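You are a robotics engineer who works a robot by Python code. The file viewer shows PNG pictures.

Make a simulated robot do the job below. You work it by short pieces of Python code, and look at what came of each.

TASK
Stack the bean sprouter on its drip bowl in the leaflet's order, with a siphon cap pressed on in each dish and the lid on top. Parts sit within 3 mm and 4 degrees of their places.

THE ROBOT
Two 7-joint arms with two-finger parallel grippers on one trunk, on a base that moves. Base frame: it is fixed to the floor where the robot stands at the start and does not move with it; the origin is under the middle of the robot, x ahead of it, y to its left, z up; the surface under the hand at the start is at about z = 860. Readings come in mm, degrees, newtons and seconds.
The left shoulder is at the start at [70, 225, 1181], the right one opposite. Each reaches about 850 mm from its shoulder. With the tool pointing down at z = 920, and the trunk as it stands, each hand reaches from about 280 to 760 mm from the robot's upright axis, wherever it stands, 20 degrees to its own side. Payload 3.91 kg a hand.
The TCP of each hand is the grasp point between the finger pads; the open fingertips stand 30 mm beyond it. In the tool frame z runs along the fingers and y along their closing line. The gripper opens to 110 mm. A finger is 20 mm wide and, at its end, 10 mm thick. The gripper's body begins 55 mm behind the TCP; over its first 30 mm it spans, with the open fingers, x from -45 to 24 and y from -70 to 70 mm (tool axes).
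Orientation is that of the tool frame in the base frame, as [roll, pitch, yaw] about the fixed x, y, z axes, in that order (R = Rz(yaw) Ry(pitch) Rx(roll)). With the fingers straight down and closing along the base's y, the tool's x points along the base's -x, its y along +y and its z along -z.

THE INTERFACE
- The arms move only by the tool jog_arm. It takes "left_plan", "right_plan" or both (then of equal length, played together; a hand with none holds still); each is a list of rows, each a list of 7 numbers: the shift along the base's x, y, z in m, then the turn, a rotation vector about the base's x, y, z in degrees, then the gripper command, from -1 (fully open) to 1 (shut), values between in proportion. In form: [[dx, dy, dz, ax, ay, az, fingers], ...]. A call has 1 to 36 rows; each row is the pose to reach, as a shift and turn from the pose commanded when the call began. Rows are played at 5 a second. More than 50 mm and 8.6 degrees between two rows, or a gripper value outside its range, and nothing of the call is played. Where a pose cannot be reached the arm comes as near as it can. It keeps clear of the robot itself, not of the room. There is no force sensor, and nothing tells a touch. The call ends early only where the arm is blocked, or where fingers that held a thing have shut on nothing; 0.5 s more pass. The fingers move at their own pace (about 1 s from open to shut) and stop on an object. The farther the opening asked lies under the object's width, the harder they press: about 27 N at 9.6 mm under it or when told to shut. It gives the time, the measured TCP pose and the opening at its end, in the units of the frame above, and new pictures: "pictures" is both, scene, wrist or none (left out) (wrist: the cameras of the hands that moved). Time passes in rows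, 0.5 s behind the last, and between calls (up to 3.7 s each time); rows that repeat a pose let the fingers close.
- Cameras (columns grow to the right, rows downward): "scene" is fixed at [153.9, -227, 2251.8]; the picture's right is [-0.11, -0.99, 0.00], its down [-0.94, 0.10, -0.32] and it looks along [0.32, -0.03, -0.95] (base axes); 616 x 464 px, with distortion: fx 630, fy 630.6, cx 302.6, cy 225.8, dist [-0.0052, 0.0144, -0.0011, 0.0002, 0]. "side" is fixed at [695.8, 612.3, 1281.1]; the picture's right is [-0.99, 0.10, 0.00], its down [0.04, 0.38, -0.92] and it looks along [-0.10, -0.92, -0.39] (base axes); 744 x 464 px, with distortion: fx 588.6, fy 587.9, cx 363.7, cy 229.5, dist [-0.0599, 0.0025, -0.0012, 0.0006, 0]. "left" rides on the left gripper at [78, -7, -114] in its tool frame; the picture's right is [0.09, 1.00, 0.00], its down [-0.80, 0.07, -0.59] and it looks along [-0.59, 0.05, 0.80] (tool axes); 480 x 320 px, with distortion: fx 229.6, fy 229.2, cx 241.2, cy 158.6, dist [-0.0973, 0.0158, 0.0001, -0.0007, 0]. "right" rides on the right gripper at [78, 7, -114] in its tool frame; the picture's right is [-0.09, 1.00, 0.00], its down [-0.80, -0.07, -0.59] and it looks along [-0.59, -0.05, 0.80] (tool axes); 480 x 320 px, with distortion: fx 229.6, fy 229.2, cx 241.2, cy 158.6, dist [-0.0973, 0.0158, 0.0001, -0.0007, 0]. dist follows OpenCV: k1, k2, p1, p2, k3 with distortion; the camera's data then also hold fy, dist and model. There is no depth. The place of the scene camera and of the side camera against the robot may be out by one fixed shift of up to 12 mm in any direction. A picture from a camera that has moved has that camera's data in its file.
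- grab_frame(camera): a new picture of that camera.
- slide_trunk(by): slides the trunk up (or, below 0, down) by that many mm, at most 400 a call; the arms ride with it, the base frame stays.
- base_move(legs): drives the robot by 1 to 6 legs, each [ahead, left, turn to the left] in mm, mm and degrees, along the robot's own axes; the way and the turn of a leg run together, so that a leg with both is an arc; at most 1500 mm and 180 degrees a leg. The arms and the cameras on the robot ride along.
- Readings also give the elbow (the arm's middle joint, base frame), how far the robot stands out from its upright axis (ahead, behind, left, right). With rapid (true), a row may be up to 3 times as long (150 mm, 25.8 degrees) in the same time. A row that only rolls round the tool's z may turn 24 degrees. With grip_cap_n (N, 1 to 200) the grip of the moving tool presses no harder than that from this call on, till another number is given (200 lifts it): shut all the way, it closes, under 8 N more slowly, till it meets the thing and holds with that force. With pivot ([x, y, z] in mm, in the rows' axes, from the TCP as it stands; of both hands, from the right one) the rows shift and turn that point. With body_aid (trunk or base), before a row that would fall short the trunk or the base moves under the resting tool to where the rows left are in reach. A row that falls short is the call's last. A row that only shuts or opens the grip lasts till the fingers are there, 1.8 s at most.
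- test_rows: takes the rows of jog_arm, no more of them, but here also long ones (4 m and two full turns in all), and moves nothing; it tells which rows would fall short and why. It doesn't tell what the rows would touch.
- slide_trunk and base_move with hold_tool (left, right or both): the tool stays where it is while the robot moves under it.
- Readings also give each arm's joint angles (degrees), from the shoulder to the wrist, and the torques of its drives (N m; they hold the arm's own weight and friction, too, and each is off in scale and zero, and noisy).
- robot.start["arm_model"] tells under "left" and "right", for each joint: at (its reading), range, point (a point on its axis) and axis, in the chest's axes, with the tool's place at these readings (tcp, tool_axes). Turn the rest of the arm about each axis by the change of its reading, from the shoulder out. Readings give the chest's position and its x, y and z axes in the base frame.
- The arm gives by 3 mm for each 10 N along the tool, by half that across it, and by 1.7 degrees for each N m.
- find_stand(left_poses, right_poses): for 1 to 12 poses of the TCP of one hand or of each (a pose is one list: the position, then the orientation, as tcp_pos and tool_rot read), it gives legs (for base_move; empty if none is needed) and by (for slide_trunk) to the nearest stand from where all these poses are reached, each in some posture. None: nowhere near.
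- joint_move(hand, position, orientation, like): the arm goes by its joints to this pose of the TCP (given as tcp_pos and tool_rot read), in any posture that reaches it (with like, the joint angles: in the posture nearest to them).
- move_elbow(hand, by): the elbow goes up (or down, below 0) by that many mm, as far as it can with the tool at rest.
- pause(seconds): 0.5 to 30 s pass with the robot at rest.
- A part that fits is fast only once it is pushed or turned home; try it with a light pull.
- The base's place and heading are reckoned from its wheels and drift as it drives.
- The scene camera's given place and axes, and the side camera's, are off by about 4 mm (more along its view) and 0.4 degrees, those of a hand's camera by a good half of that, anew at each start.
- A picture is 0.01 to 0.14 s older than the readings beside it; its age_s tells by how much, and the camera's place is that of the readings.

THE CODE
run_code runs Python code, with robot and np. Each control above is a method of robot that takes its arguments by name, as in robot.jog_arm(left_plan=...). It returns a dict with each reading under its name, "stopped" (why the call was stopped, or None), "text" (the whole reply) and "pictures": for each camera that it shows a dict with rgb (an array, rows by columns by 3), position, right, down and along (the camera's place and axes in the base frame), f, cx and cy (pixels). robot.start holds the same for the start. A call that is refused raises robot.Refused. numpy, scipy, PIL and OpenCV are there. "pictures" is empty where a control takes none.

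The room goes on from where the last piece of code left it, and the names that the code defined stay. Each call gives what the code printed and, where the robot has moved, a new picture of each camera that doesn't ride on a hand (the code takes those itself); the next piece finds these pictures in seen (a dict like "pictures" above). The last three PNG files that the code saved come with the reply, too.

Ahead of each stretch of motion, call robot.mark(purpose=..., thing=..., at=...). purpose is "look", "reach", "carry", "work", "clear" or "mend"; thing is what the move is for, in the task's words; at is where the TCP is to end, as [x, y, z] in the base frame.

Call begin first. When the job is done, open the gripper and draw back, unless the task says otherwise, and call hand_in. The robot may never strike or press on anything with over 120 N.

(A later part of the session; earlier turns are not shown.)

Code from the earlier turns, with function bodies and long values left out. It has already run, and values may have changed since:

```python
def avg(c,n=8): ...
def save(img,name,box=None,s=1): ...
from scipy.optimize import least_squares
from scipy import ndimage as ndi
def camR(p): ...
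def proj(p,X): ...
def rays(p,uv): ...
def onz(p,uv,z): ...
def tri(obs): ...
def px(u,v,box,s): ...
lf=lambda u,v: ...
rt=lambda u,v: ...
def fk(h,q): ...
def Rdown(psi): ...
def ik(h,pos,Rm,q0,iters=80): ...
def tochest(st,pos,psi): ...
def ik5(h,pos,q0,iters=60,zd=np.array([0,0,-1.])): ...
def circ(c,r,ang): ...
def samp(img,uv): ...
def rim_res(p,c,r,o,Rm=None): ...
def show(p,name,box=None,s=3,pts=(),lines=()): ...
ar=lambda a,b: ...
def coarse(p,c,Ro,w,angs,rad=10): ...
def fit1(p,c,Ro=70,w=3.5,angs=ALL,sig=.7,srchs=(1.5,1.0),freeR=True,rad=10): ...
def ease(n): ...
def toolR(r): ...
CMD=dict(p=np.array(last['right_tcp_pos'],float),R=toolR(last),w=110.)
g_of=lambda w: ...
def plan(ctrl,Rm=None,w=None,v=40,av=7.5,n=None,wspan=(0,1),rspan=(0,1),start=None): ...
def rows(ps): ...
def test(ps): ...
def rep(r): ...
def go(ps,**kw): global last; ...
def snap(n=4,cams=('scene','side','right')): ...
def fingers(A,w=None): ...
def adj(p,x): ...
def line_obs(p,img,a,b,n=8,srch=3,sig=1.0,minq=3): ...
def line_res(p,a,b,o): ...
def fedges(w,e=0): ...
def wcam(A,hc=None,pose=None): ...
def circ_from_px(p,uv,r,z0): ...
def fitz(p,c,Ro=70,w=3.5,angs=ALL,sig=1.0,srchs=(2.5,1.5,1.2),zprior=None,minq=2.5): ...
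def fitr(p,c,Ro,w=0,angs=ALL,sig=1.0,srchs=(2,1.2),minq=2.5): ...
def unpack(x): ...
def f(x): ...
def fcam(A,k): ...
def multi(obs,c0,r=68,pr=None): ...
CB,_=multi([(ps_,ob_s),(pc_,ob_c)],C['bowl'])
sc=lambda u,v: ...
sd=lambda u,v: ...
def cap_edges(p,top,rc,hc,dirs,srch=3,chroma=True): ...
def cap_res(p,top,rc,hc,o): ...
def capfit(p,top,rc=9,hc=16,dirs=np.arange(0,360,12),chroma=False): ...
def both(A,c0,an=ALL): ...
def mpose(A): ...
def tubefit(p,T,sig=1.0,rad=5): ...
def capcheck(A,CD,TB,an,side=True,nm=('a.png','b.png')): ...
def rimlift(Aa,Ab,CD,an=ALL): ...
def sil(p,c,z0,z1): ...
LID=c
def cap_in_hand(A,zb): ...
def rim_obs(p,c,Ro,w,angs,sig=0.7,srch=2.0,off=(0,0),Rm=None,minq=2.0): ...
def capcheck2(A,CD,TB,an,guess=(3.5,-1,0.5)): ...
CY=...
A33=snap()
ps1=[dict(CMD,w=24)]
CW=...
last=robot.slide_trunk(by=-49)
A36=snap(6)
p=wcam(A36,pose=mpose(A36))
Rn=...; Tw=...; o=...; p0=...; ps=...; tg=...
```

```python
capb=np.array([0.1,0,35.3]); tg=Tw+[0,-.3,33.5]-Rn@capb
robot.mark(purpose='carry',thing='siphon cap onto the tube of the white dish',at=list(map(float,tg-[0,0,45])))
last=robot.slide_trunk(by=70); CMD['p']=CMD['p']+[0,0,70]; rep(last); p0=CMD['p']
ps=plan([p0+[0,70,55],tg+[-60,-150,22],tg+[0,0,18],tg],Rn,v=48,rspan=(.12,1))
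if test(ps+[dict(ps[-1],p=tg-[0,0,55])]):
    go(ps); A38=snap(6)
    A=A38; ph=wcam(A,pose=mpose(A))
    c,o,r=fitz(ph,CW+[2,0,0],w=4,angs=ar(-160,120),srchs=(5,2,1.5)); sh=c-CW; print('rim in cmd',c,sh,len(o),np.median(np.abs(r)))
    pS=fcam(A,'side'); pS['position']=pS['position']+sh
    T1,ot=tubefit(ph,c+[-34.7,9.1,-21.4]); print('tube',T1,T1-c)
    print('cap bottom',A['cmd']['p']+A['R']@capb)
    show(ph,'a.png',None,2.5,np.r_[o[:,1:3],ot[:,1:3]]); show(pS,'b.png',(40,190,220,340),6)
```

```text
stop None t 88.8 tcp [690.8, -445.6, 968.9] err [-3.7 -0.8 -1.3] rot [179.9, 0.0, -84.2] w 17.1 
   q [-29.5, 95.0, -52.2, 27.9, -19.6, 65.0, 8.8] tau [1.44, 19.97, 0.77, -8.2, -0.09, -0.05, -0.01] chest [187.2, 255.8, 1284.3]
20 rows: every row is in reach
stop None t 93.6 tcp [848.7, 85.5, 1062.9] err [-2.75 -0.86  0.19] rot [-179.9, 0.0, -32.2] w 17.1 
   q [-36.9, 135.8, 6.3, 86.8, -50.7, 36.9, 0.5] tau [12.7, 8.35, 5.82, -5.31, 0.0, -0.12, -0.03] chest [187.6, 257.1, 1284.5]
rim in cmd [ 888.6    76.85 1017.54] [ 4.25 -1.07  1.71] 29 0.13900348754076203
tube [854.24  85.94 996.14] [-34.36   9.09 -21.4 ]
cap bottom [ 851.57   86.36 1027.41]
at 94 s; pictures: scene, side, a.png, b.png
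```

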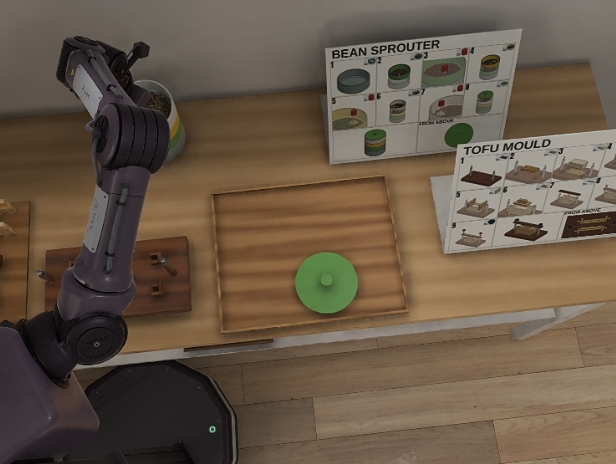

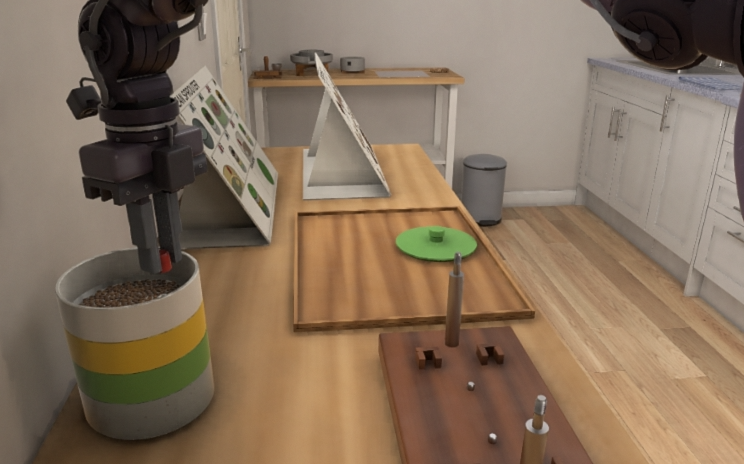

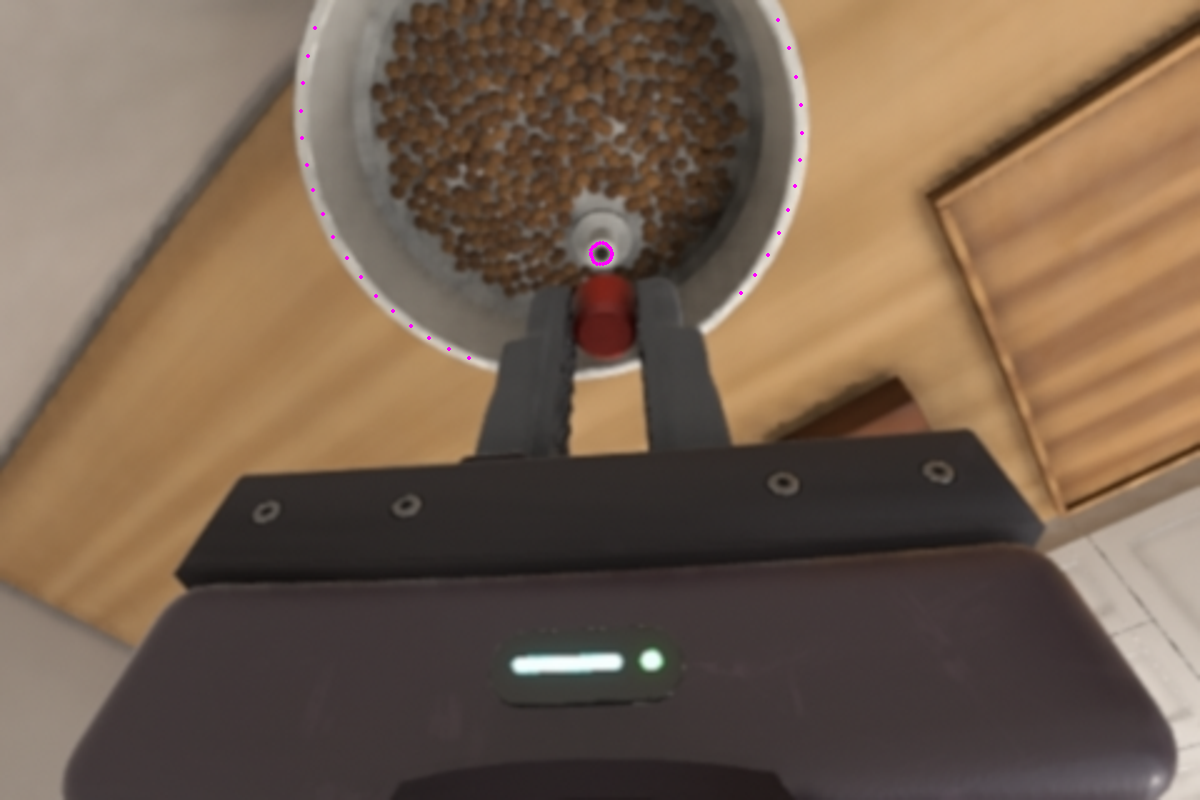

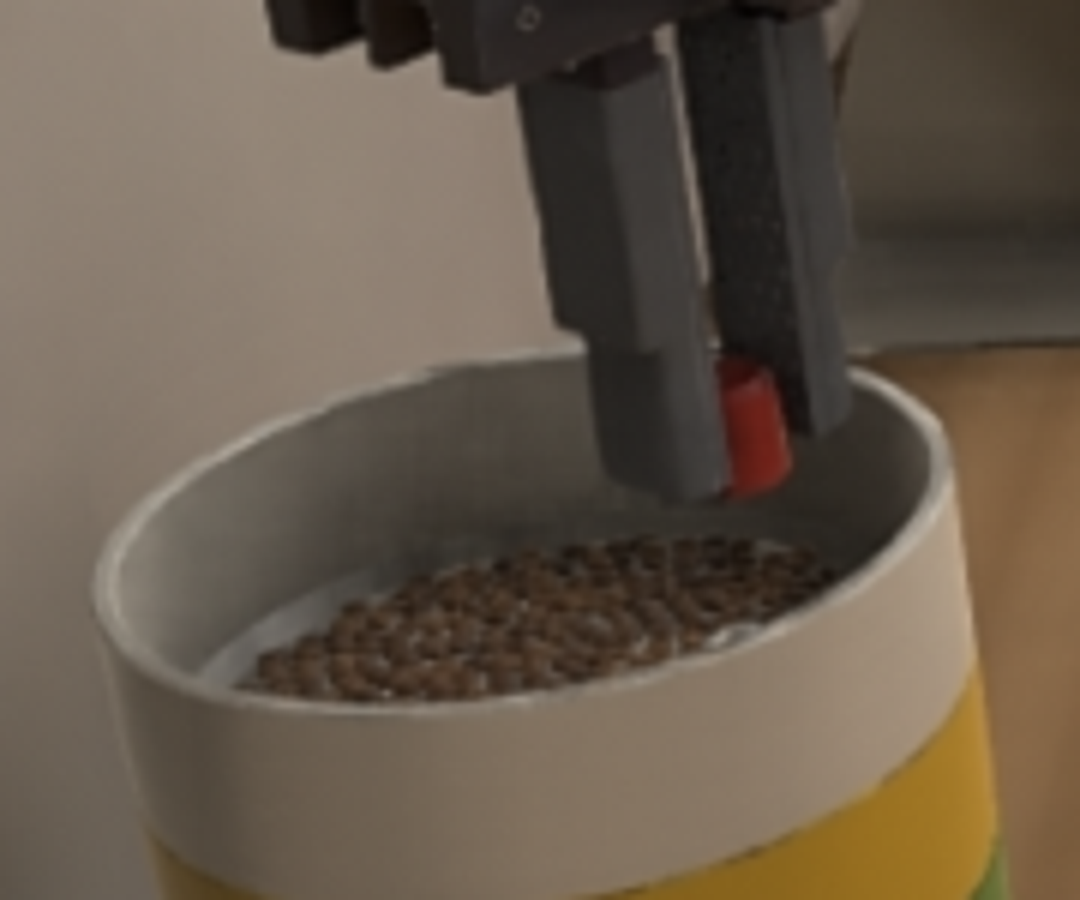

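```python
TUBEW=T1-sh
p0=CMD['p']; d=np.array([2.9,-.1,0])
go(plan([p0+d+[0,0,-14],p0+d+[0,0,-29.5]],n=4)); A39=snap(6)
ANW=ar(-155,115); sh0=capcheck2(A39,CW,TUBEW,ANW,(4.3,-1,1.5))
```

```text
stop None t 94.9 tcp [851.8, 85.2, 1033.2] err [-2.55 -1.06 -0.01] rot [-179.9, 0.0, -32.2] w 17.1 
   q [-41.4, 135.0, 7.4, 85.8, -48.0, 34.7, 1.4] tau [12.77, 8.05, 5.72, -4.69, 0.04, -0.26, 0.02] chest [187.6, 257.1, 1284.5]
shift [ 4.13 -1.42  0.88] 27 0.11
cap bottom - tube top [0.35 0.67 2.6 ] in hand (array([ 0.96, -0.14, -0.38]), np.float64(0.14789467523966948))
at 95 s; pictures: scene, side, a.png, b.png
```

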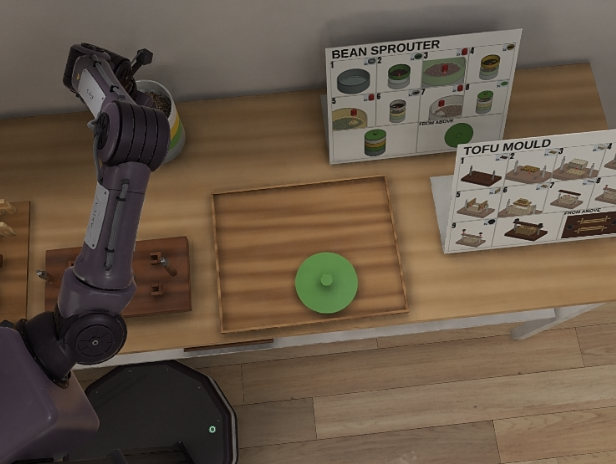

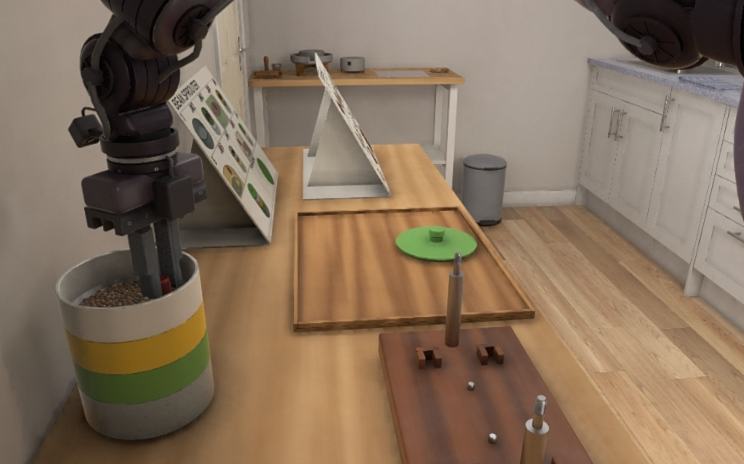

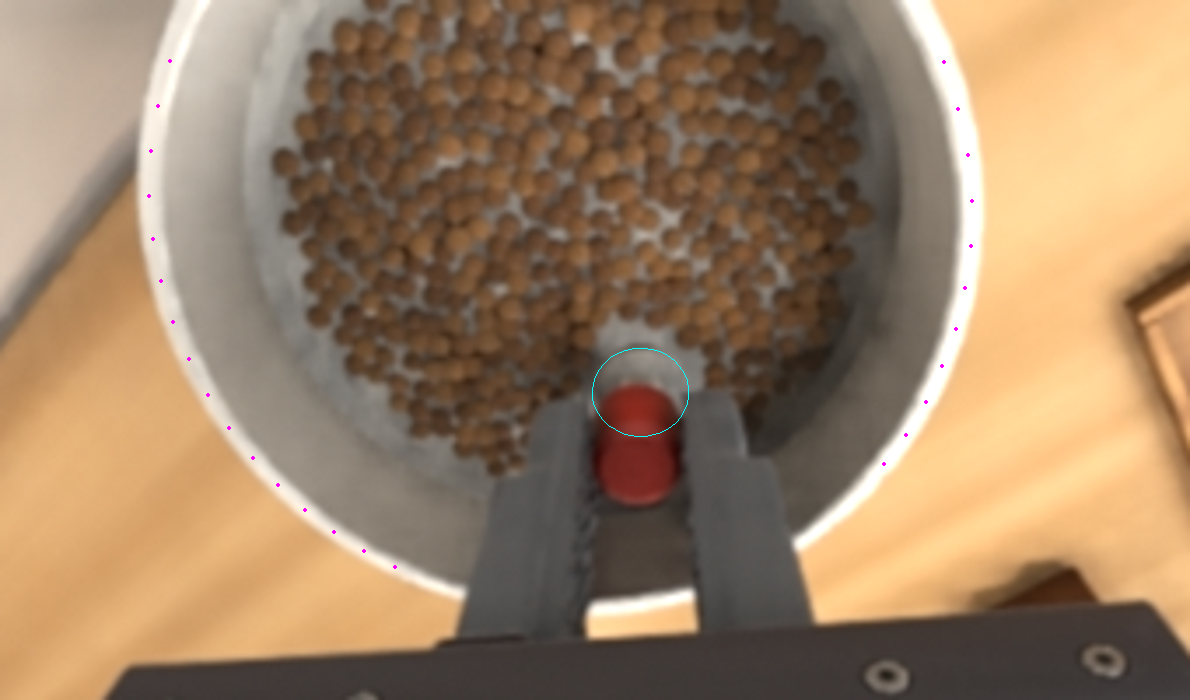

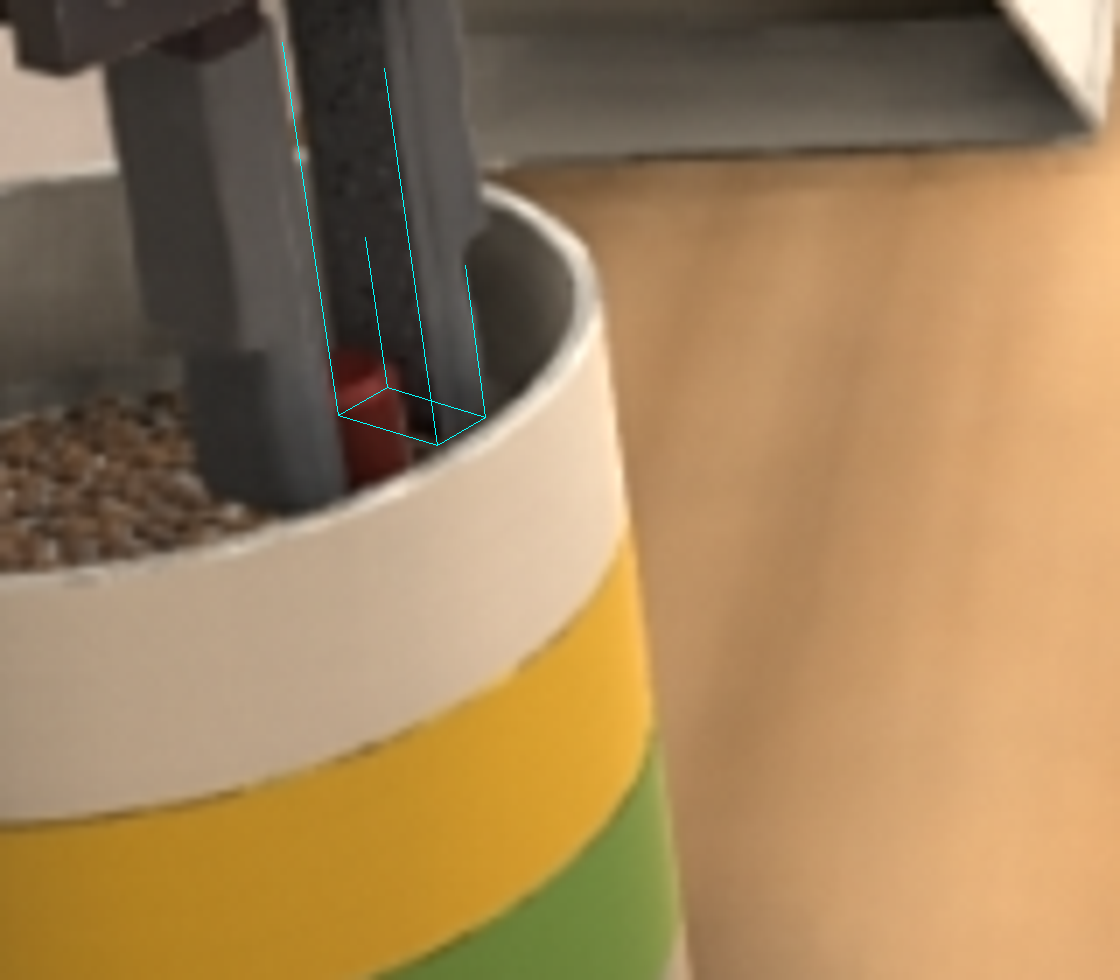

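```python
p0=CMD['p']+[-.2,-.6,0]
robot.mark(purpose='work',thing='press the siphon cap on in the white dish',at=list(map(float,p0-[0,0,14.5])))
go([dict(CMD,p=p0+[0,0,-z]) for z in(1.5,4.5,9.5)]); A40=snap(3,('side','right')); sh=capcheck2(A40,CW,TUBEW,ANW,sh0)
if sh[2]>-1.5:
    go([dict(CMD,p=p0+[x,0,-z]) for x,z in((.1,13.5),(.5,17.5),(.8,21))]); A41=snap(4); sh=capcheck2(A41,CW,TUBEW,ANW,sh0+[.8,0,-6.3])
```

```text
stop None t 95.8 tcp [850.6, 84.9, 1023.8] err [-3.55 -0.76  0.09] rot [180.0, 0.0, -32.3] w 17.1 
   q [-42.7, 134.6, 7.6, 85.6, -47.1, 33.9, 1.7] tau [13.62, 7.78, 5.76, -4.73, -0.02, -0.16, -0.06] chest [187.8, 257.1, 1284.5]
shift [ 3.94 -1.17  1.01] 28 0.21
cap bottom - tube top [ 0.3  -0.23 -7.02] in hand (array([0.63, 0.14, 2.42]), np.float64(0.22863912763924432))
stop None t 96.5 tcp [851.3, 84.7, 1017.8] err [-3.65 -0.96  5.59] rot [180.0, -0.1, -32.3] w 17.1 
   q [-44.2, 134.6, 8.0, 84.9, -46.4, 33.6, 1.9] tau [8.48, 6.44, 4.35, -3.21, 0.8, -0.45, 0.02] chest [184.8, 258.4, 1284.9]
shift [ 4.88 -1.4  -5.25] 28 0.16
cap bottom - tube top [  0.21  -0.03 -12.27] in hand (array([1.05, 1.13, 0.18]), np.float64(0.6606528619986278))
at 97 s; pictures: scene, side, a.png, b.png
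```

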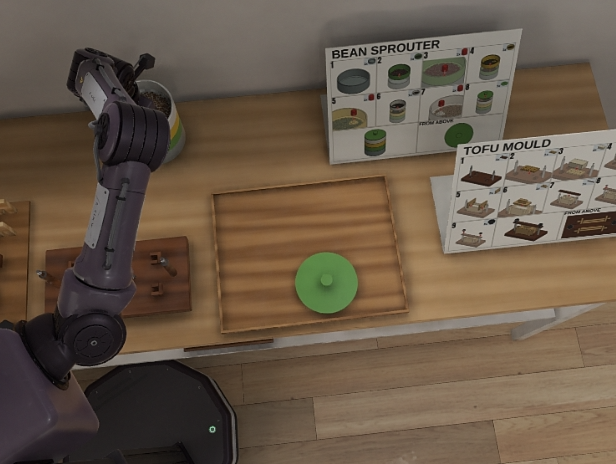

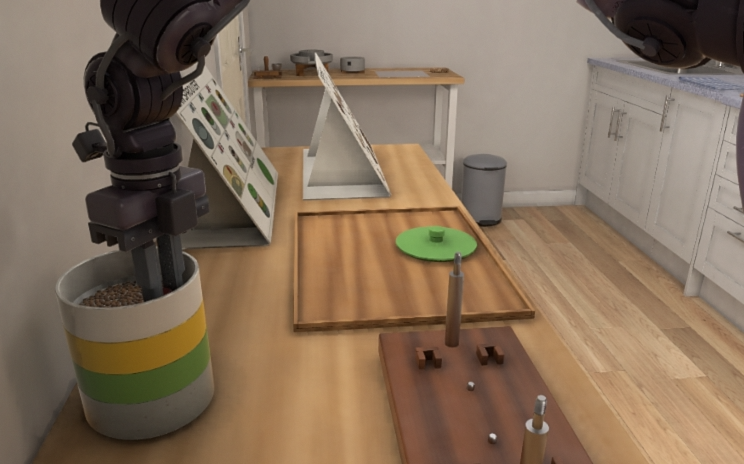

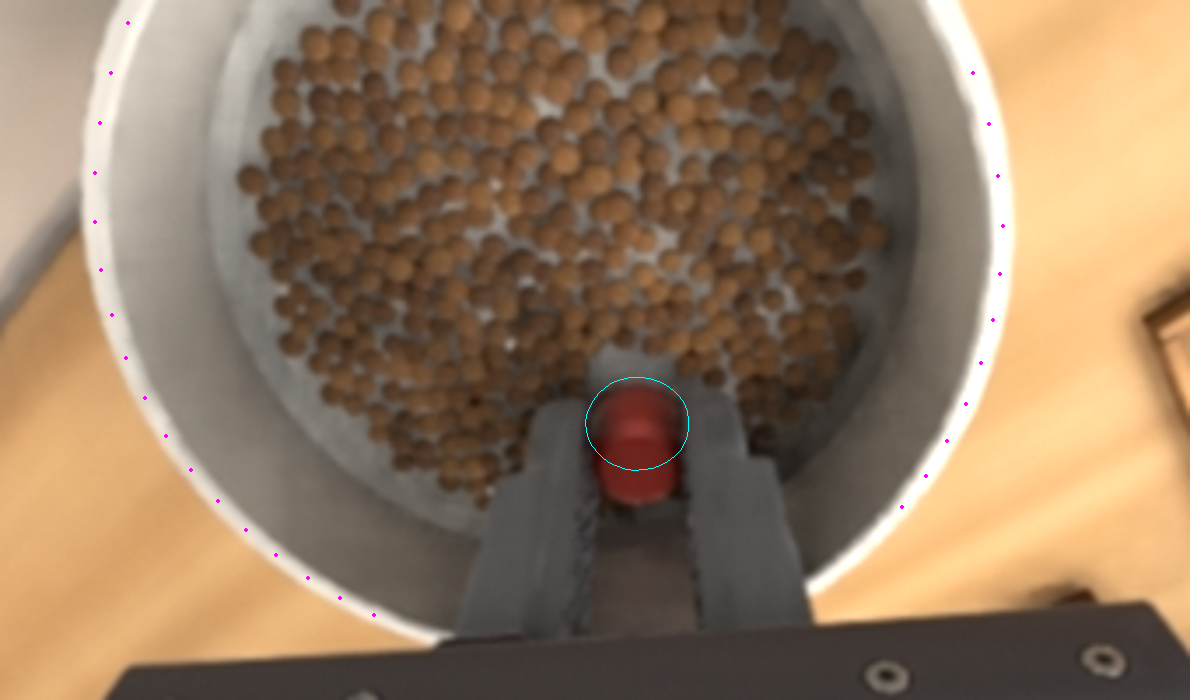

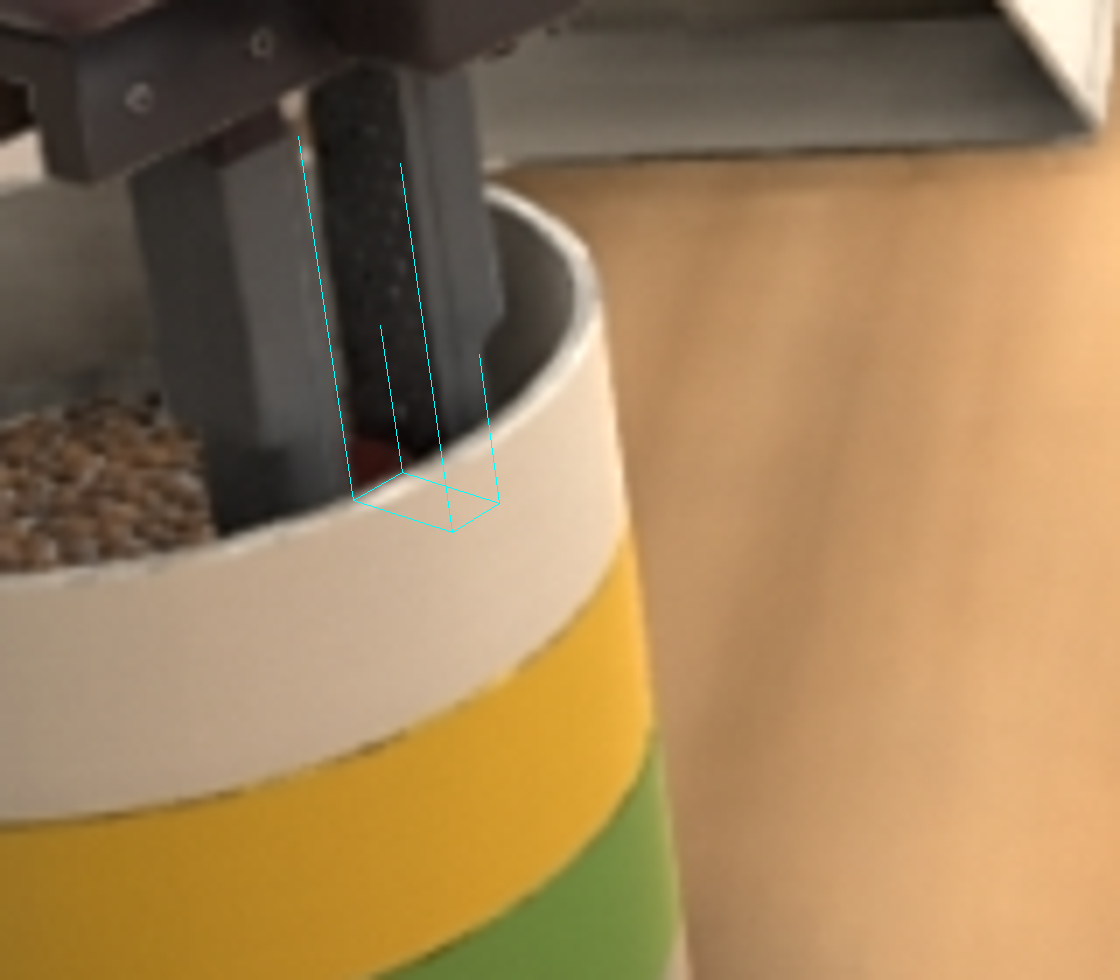

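```python
p0=CMD['p']
robot.mark(purpose='work',thing='try the siphon cap with a light pull',at=list(map(float,p0+[0,0,8.6])))
go([dict(CMD,p=p0+d) for d in np.array([[-.5,0,5],[-.8,0,8.6]])]); A42=snap(6)
capcheck2(A42,CW,TUBEW,ANW,sh0+[0,0,2])
for A in(A39,A41,A42):
    p=fcam(A,'side'); print('green',sil(p,CB,913,938),'yellow',sil(p,CB,952,975),'white',sil(p,CB,988,1010))
show(p,'c.png',(30,200,240,450),4)
```

```text
stop None t 97.4 tcp [850.3, 87.0, 1020.1] err [-3.85  1.34 -0.71] rot [179.9, 0.2, -32.2] w 17.1 
   q [-43.5, 134.6, 7.9, 85.4, -46.8, 33.7, 2.0] tau [13.96, 8.08, 5.74, -4.81, -0.17, -0.12, -0.03] chest [188.0, 257.8, 1283.0]
shift [ 3.84 -1.25  3.04] 29 0.17
cap bottom - tube top [  0.27  -0.13 -11.95] in hand (array([1.61, 0.44, 0.12]), np.float64(0.153326947429818))
green [-0.56  1.96] yellow [-0.27  0.01] white [-0.98  0.27]
green [-0.56  1.97] yellow [-0.36 -0.1 ] white [-0.89  0.27]
green [-0.56  1.96] yellow [-0.27  0.06] white [-0.26  0.93]
at 97 s; pictures: scene, side, a.png, b.png, c.png
```

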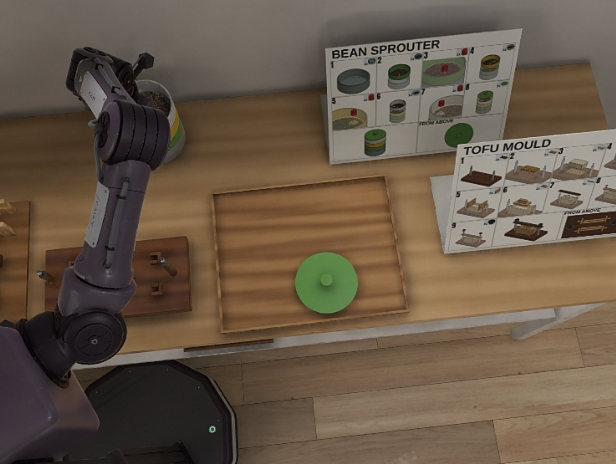

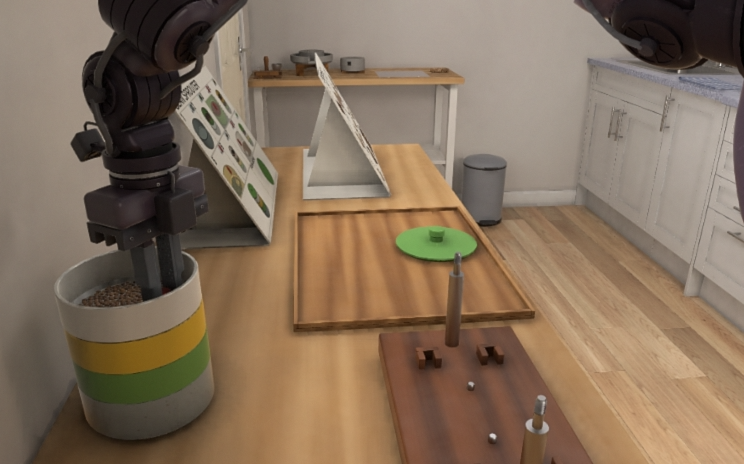

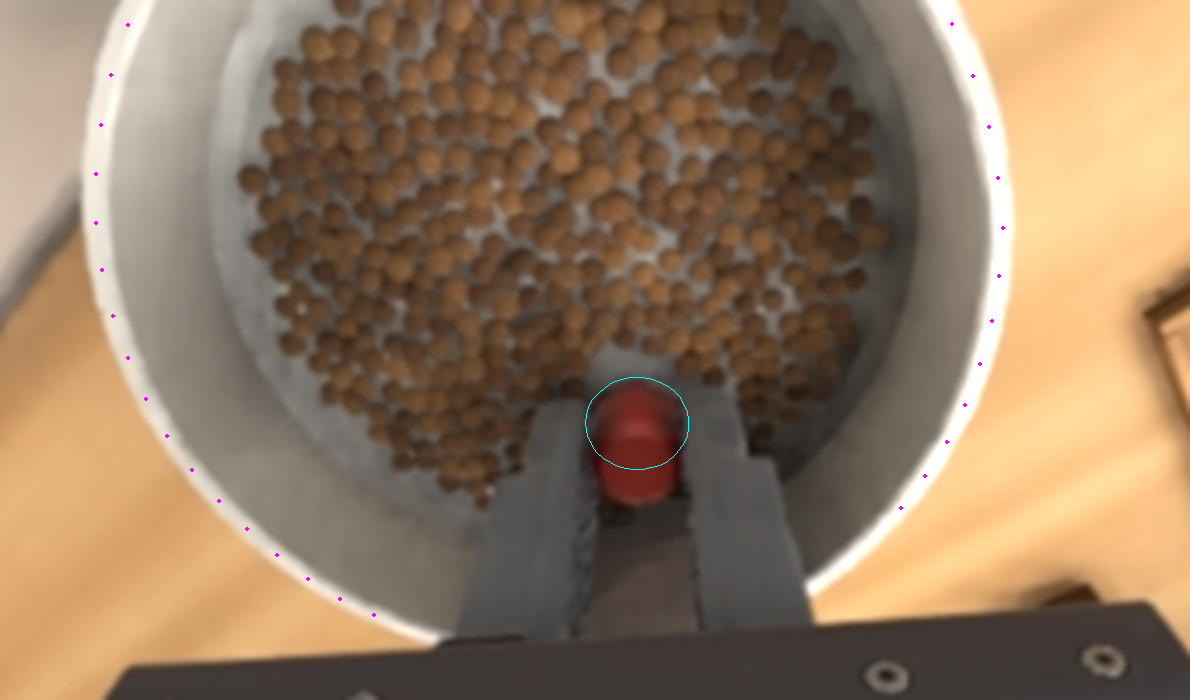

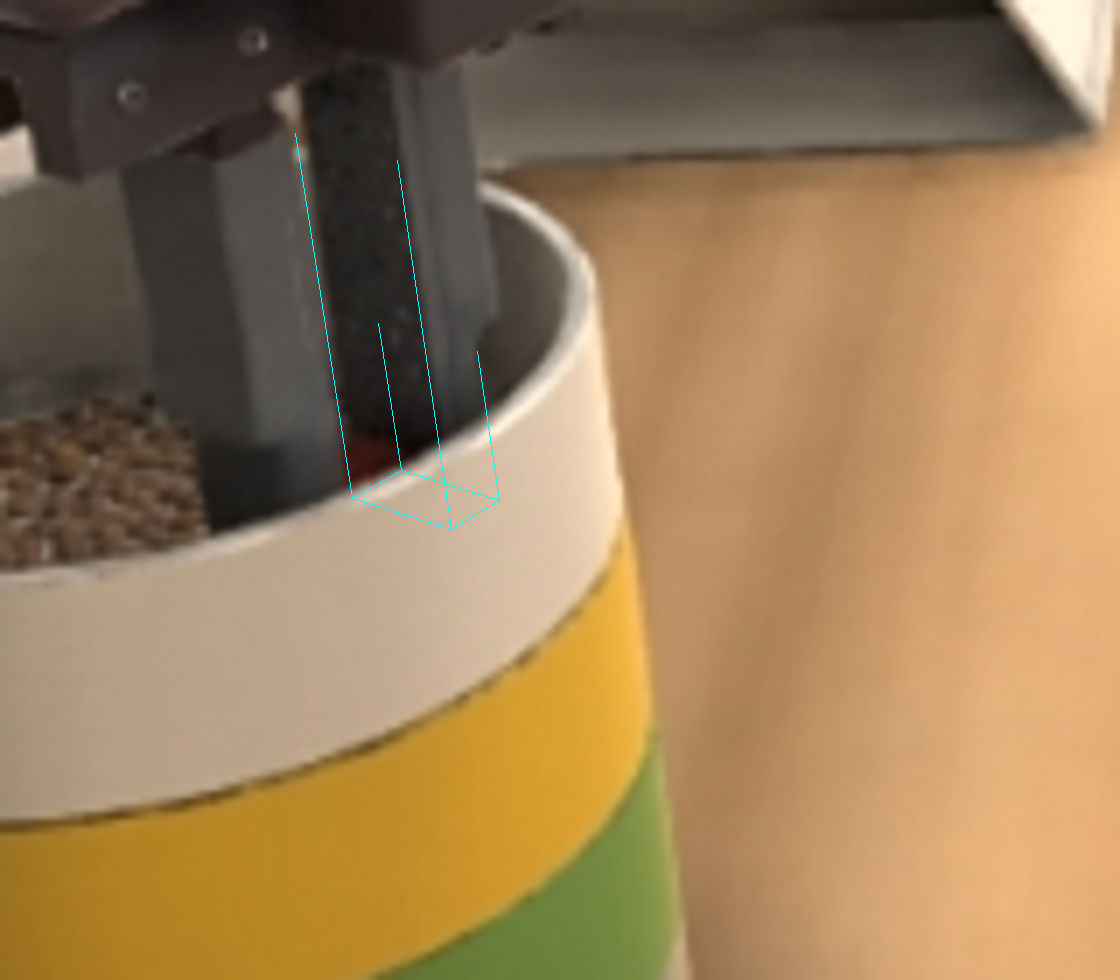

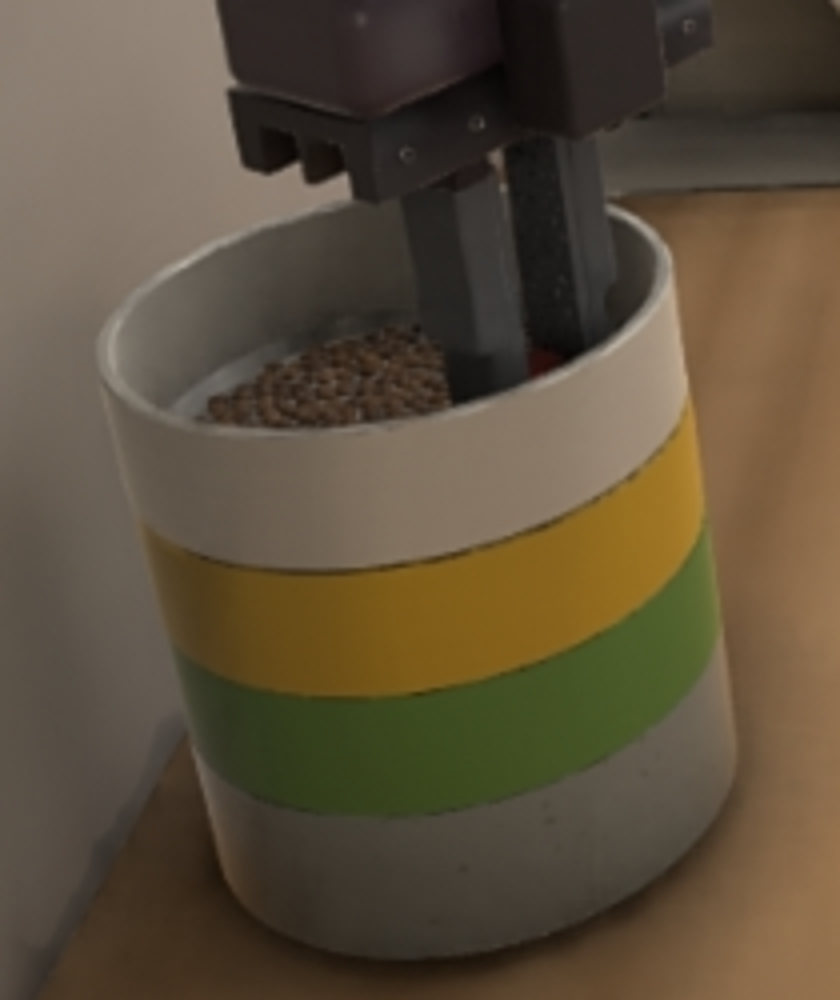

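```python
def flow(Aa,Ab,cam,box):
    a=Aa[cam]['rgb'].mean(2); b=Ab[cam]['rgb'].mean(2); y,x=np.mgrid[box[1]:box[3],box[0]:box[2]]
    s=least_squares(lambda t:(ndi.map_coordinates(b,[y+t[1],x+t[0]],order=3)*(1+t[2])+t[3]-a[y,x]).ravel(),[0.01,0.01,0,0]); return s.x[:2]
for bx in[(160,50,220,110),(260,50,300,100)]: print('seeds in hand cam',flow(A41,A42,'right',bx))
print('tray corner in hand cam',flow(A41,A42,'right',(380,70,420,110)))
print('hand in side cam',flow(A41,A42,'side',(95,195,190,240)),'rim in side',flow(A41,A42,'side',(60,285,130,312)),flow(A41,A42,'side',(176,280,200,297)))
```

```text
seeds in hand cam [ 0.05 -0.15]
seeds in hand cam [-0.03 -0.06]
tray corner in hand cam [ 0.13 -1.28]
hand in side cam [-1.25 -0.56] rim in side [-0.74  0.1 ] [-1.11 -0.36]
at 97 s; pictures: none, as the robot has not moved
```

```python
go([dict(CMD,p=CMD['p']+[-0.3,0,1.6])]); A43=snap(6)
for bx in[(160,50,220,110),(260,50,300,100)]: print('seeds in hand cam',flow(A41,A43,'right',bx))
print('hand in side cam',flow(A41,A43,'side',(95,195,190,240)),'rim in side',flow(A41,A43,'side',(60,285,130,312)),flow(A41,A43,'side',(176,280,200,297)))
p=fcam(A43,'side'); print('yellow',sil(p,CB,952,975),'white',sil(p,CB,988,1010)); show(p,'c.png',(30,200,240,450),4)
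```

```text
stop None t 98.0 tcp [851.0, 86.8, 1022.8] err [-2.85  1.14  0.39] rot [-180.0, 0.2, -32.2] w 17.1 
   q [-42.9, 134.6, 7.8, 85.7, -47.0, 33.8, 1.9] tau [13.25, 7.93, 5.93, -5.48, -0.07, -0.15, 0.0] chest [187.8, 257.8, 1283.1]
seeds in hand cam [ 0.04 -0.14]
seeds in hand cam [-0.01 -0.04]
hand in side cam [-1.21 -3.52] rim in side [-0.83 -2.38] [-0.49 -3.46]
yellow [-0.18  0.06] white [-0.49  0.52]
at 98 s; pictures: scene, side, c.png
```

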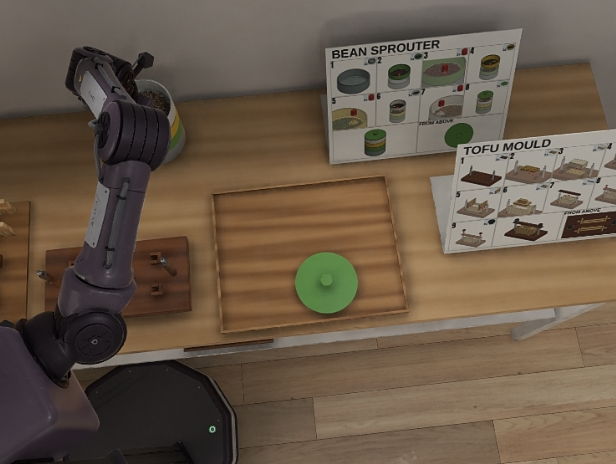

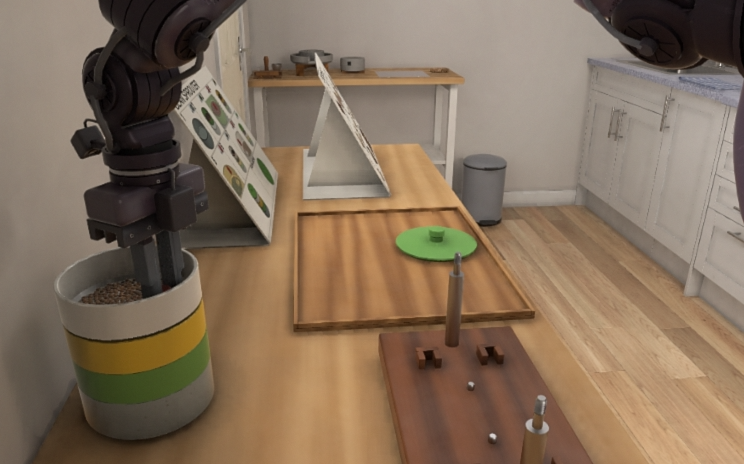

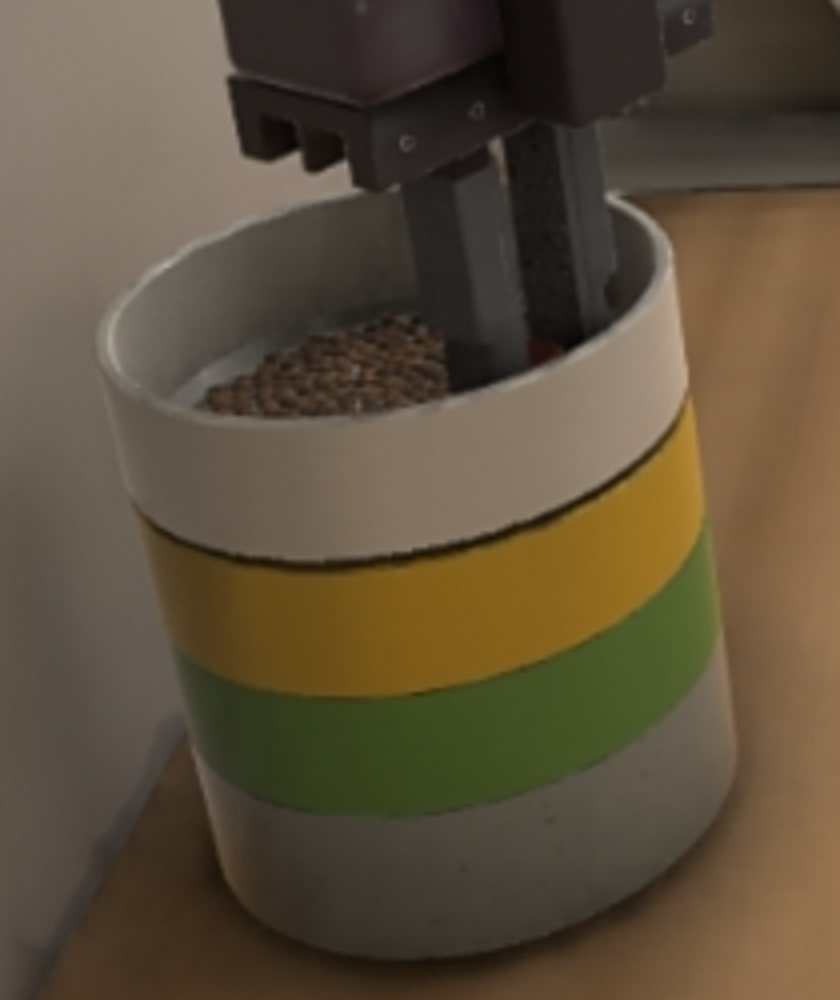

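```python
p0=CMD['p']+[0.2,0,-3.2]
ps1=[dict(CMD,p=p0),dict(CMD,p=p0,w=25)]
tg=np.array([488.6,-298,942])
ps=plan([p0+[0,0,55],p0+[-12,-12,68],tg+[80,70,65],tg+[0,0,25],tg],105,44,v=48,start=ps1[-1],rspan=(.14,1),wspan=(.15,.6))
print(np.array([q['p'] for q in ps]).round(0).tolist())
g=dict(ps[-1],p=tg-[0,0,34]); Rn=Rdown(115)
if test(ps1+ps+[g,dict(g,p=g['p']+[0,0,35]),dict(g,p=np.array([750,-50,1085]),R=Rn),dict(g,p=np.array([887,78,1075]),R=Rn),dict(g,p=np.array([887,78,1045]),R=Rn)]):
    robot.mark(purpose='clear',thing='siphon cap',at=list(map(float,p0))); go(ps1)
    robot.mark(purpose='reach',thing='lid',at=list(map(float,tg-[0,0,33])))
    go(ps); A44=snap(); CW=both(A44,CW)
    p=wcam(A44,pose=mpose(A44)); cl,o,r=fitz(p,LID+[0,0,-2],w=0,angs=ar(-200,50),srchs=(5,2,1.5)); print(cl,cl-LID,len(o),np.median(np.abs(r)))
    a=np.arange(0,361,10)
    show(p,'a.png',None,2.5,o[:,1:3],[proj(p,circ(cl+[0,0,22.8],13,a))]); show(A44['side'],'b.png',(30,220,240,450),4.5); show(A44['scene'],'c.png',(95,65,205,175),8)
```

```text
[[854.0, 86.0, 1024.0], [854.0, 85.0, 1036.0], [853.0, 85.0, 1057.0], [847.0, 79.0, 1081.0], [826.0, 55.0, 1079.0], [801.0, 29.0, 1074.0], [775.0, -1.0, 1067.0], [746.0, -32.0, 1059.0], [716.0, -65.0, 1050.0], [686.0, -99.0, 1041.0], [655.0, -132.0, 1032.0], [626.0, -164.0, 1023.0], [597.0, -195.0, 1013.0], [569.0, -223.0, 1004.0], [544.0, -248.0, 994.0], [522.0, -269.0, 983.0], [504.0, -284.0, 971.0], [493.0, -294.0, 958.0], [489.0, -298.0, 946.0], [489.0, -298.0, 942.0]]
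27 rows: every row is in reach
stop None t 98.9 tcp [851.3, 85.2, 1020.2] err [-2.75 -0.46  0.99] rot [179.9, 0.2, -32.3] w 25.4 
   q [-43.6, 134.6, 7.9, 85.4, -46.7, 33.8, 2.0] tau [12.7, 8.24, 5.59, -5.19, -0.07, -0.07, -0.03] chest [187.5, 257.9, 1283.2]
stop None t 103.4 tcp [484.5, -299.5, 941.7] err [-4.1 -1.5 -0.3] rot [179.8, 0.2, -75.0] w 43.4 
   q [37.1, 134.3, -110.2, 102.7, -23.7, 22.6, -10.1] tau [-3.98, 11.99, 3.52, -3.88, 0.0, -0.06, -0.04] chest [185.2, 255.7, 1284.0]
rim-bowl [ -0.04   0.64 108.28] 60 57 0.09 tilt [-0.01  0.08]
[ 489.2  -297.49  873.91] [ 0.89  0.54 -0.47] 40 0.054603787569765874
at 103 s; pictures: scene, side, a.png, b.png, c.png
```

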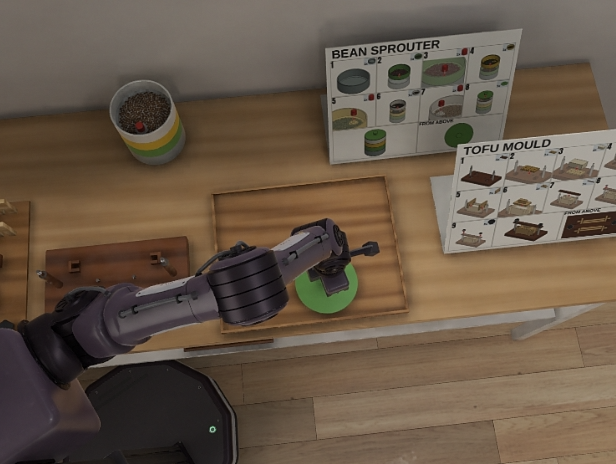

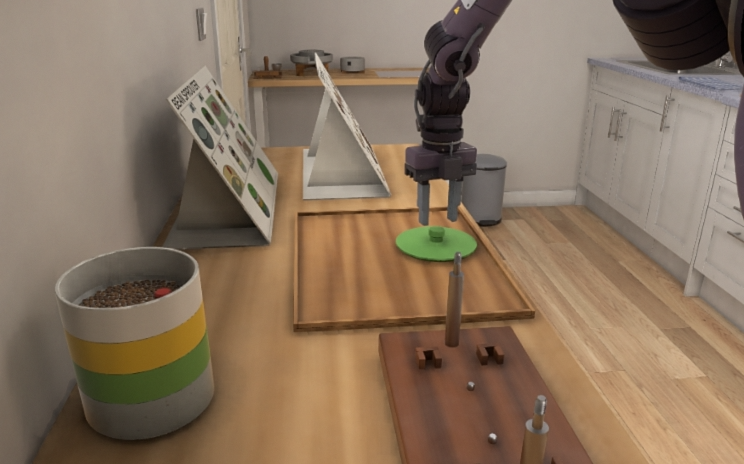

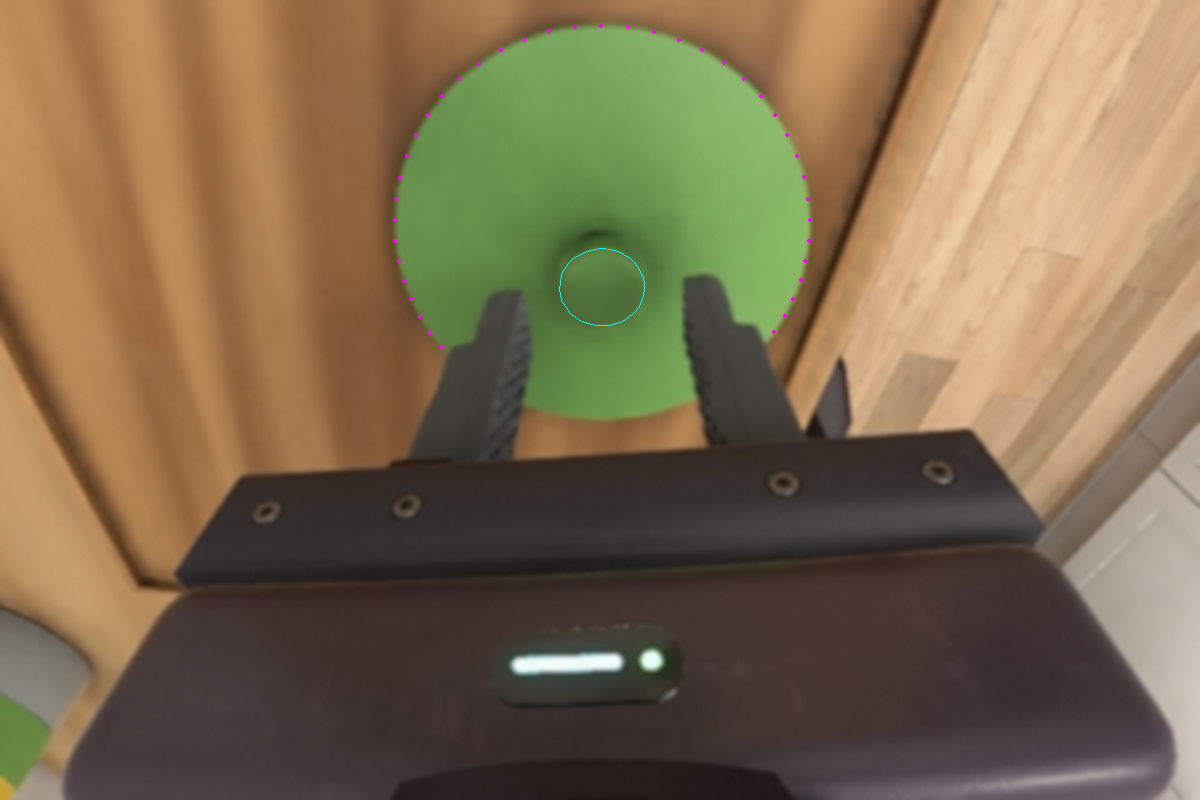

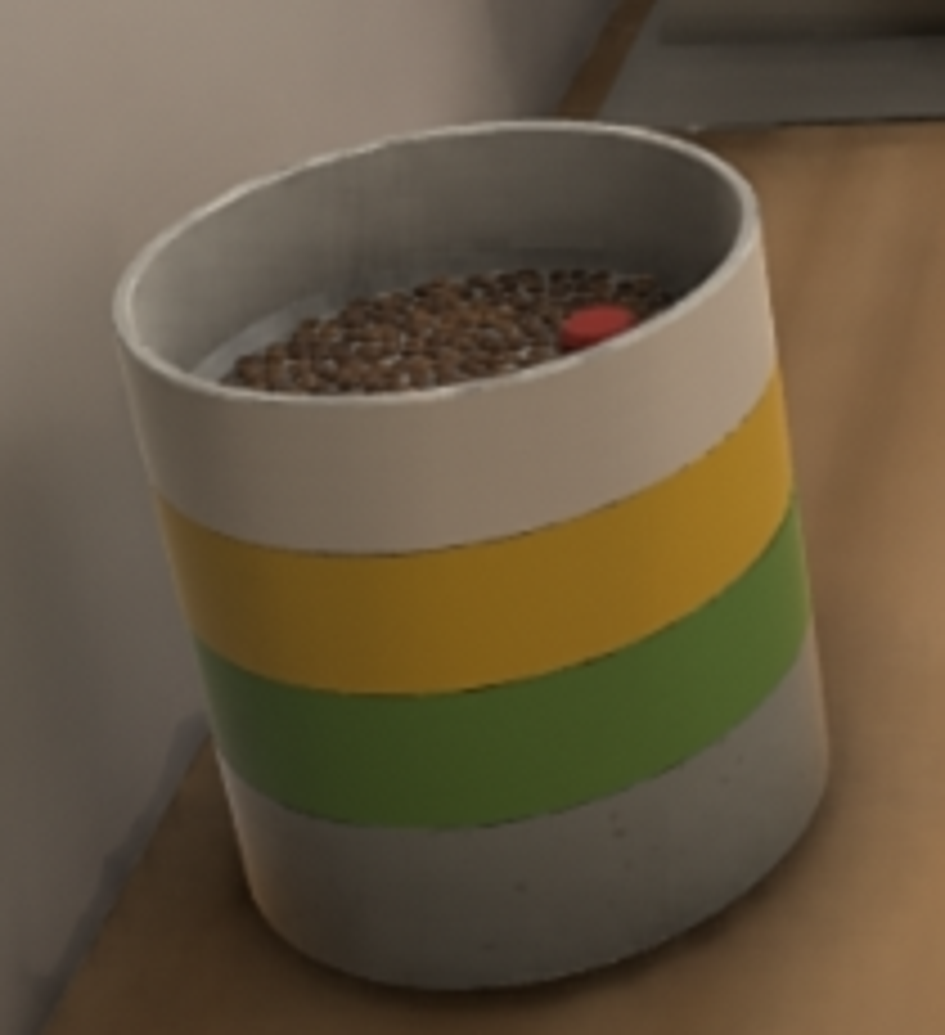

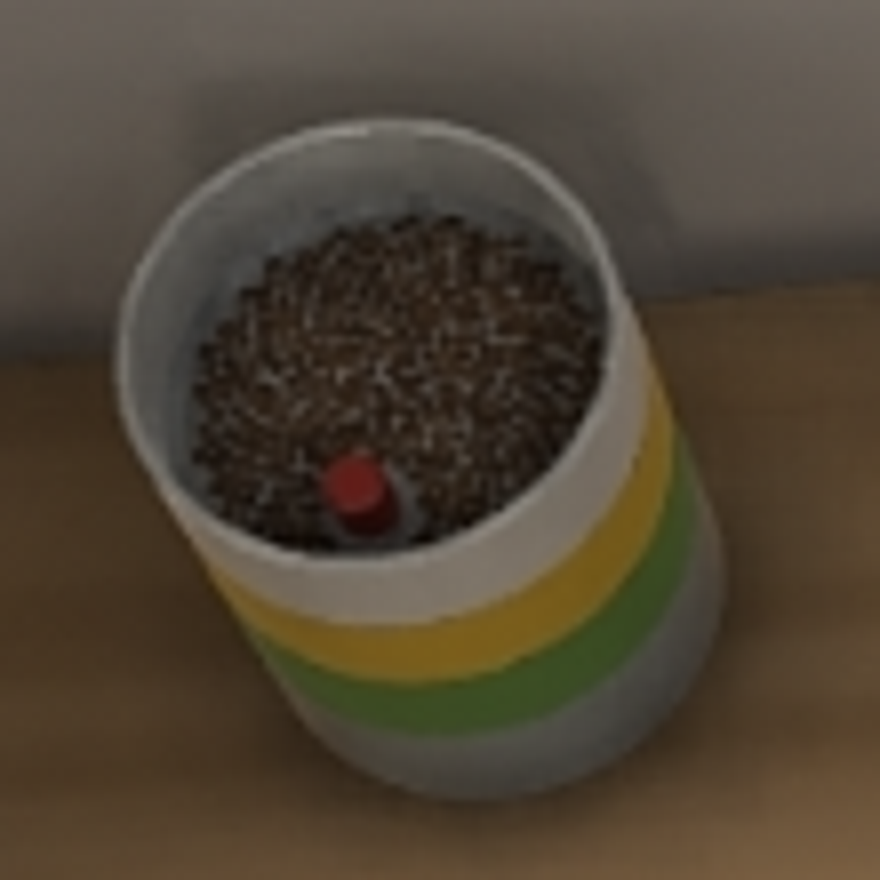

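```python
tg=cl+[0,0,36]
ps=plan([tg+[0,0,20],tg],n=3); ps+=[dict(ps[-1],w=0)]
go(ps); A45=snap(); p=wcam(A45,pose=mpose(A45))
c,o,r=fitz(p,cl,w=0,angs=ar(-190,40),srchs=(5,2,1.5)); print(c-cl,len(o),np.median(np.abs(r)))
held=A45['R'].T@(c-CMD['p']); print(held)
Rn=Rdown(112); tg=CW+[3.8,-0.8,3.7+16+.5]-Rn@held; p0=CMD['p']
ps=plan([p0+[0,0,30],p0+[70,65,85],tg+[-110,-105,25],tg+[0,0,18],tg],Rn,v=46)
cl_=[(round(np.linalg.norm((q['p']+q['R']@held-CW)[:2])),round((q['p']+q['R']@held-CW)[2]-9)) for q in ps]; print(cl_)
if 20<last['right_gripper_width']<30 and np.linalg.norm(c-cl)<3 and all(d>155 or z>8 for d,z in cl_) and test(ps):
    robot.mark(purpose='carry',thing='lid onto the white dish',at=list(map(float,tg-[0,0,16])))
    go(ps); A46=snap()
    show(A46['side'],'a.png',(30,160,240,400),4.5); show(A46['right'],'b.png',None,2.5); show(A46['scene'],'c.png',(90,50,220,170),7)
```

```text
stop None t 105.5 tcp [486.1, -299.9, 910.4] err [-3.1  -2.41  0.49] rot [-179.9, 0.3, -75.0] w 25.3 
   q [39.7, 129.9, -114.4, 100.4, -20.9, 20.1, -9.4] tau [-4.36, 12.7, 3.57, -3.26, 0.09, -0.24, -0.03] chest [185.4, 255.4, 1284.0]
[ 0.32 -0.24 -0.62] 39 0.05478220933454058
[ 0.51 -0.18 36.62]
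[(545, -147), (542, -135), (531, -119), (511, -102), (483, -86), (450, -71), (413, -56), (373, -41), (332, -26), (289, -11), (246, 2), (203, 14), (161, 24), (122, 30), (86, 33), (54, 31), (28, 28), (9, 23), (3, 15), (4, 11)]
20 rows: every row is in reach
stop None t 109.8 tcp [885.7, 77.7, 1071.1] err [-1.94 -0.79 -1.56] rot [-180.0, 0.0, -68.1] w 25.3 
   q [-44.8, 135.8, 13.5, 74.1, -57.4, 40.0, 28.0] tau [14.72, 7.83, 6.11, -5.24, 0.0, -0.22, 0.02] chest [187.8, 258.4, 1285.1]
at 110 s; pictures: scene, side, a.png, b.png, c.png
```

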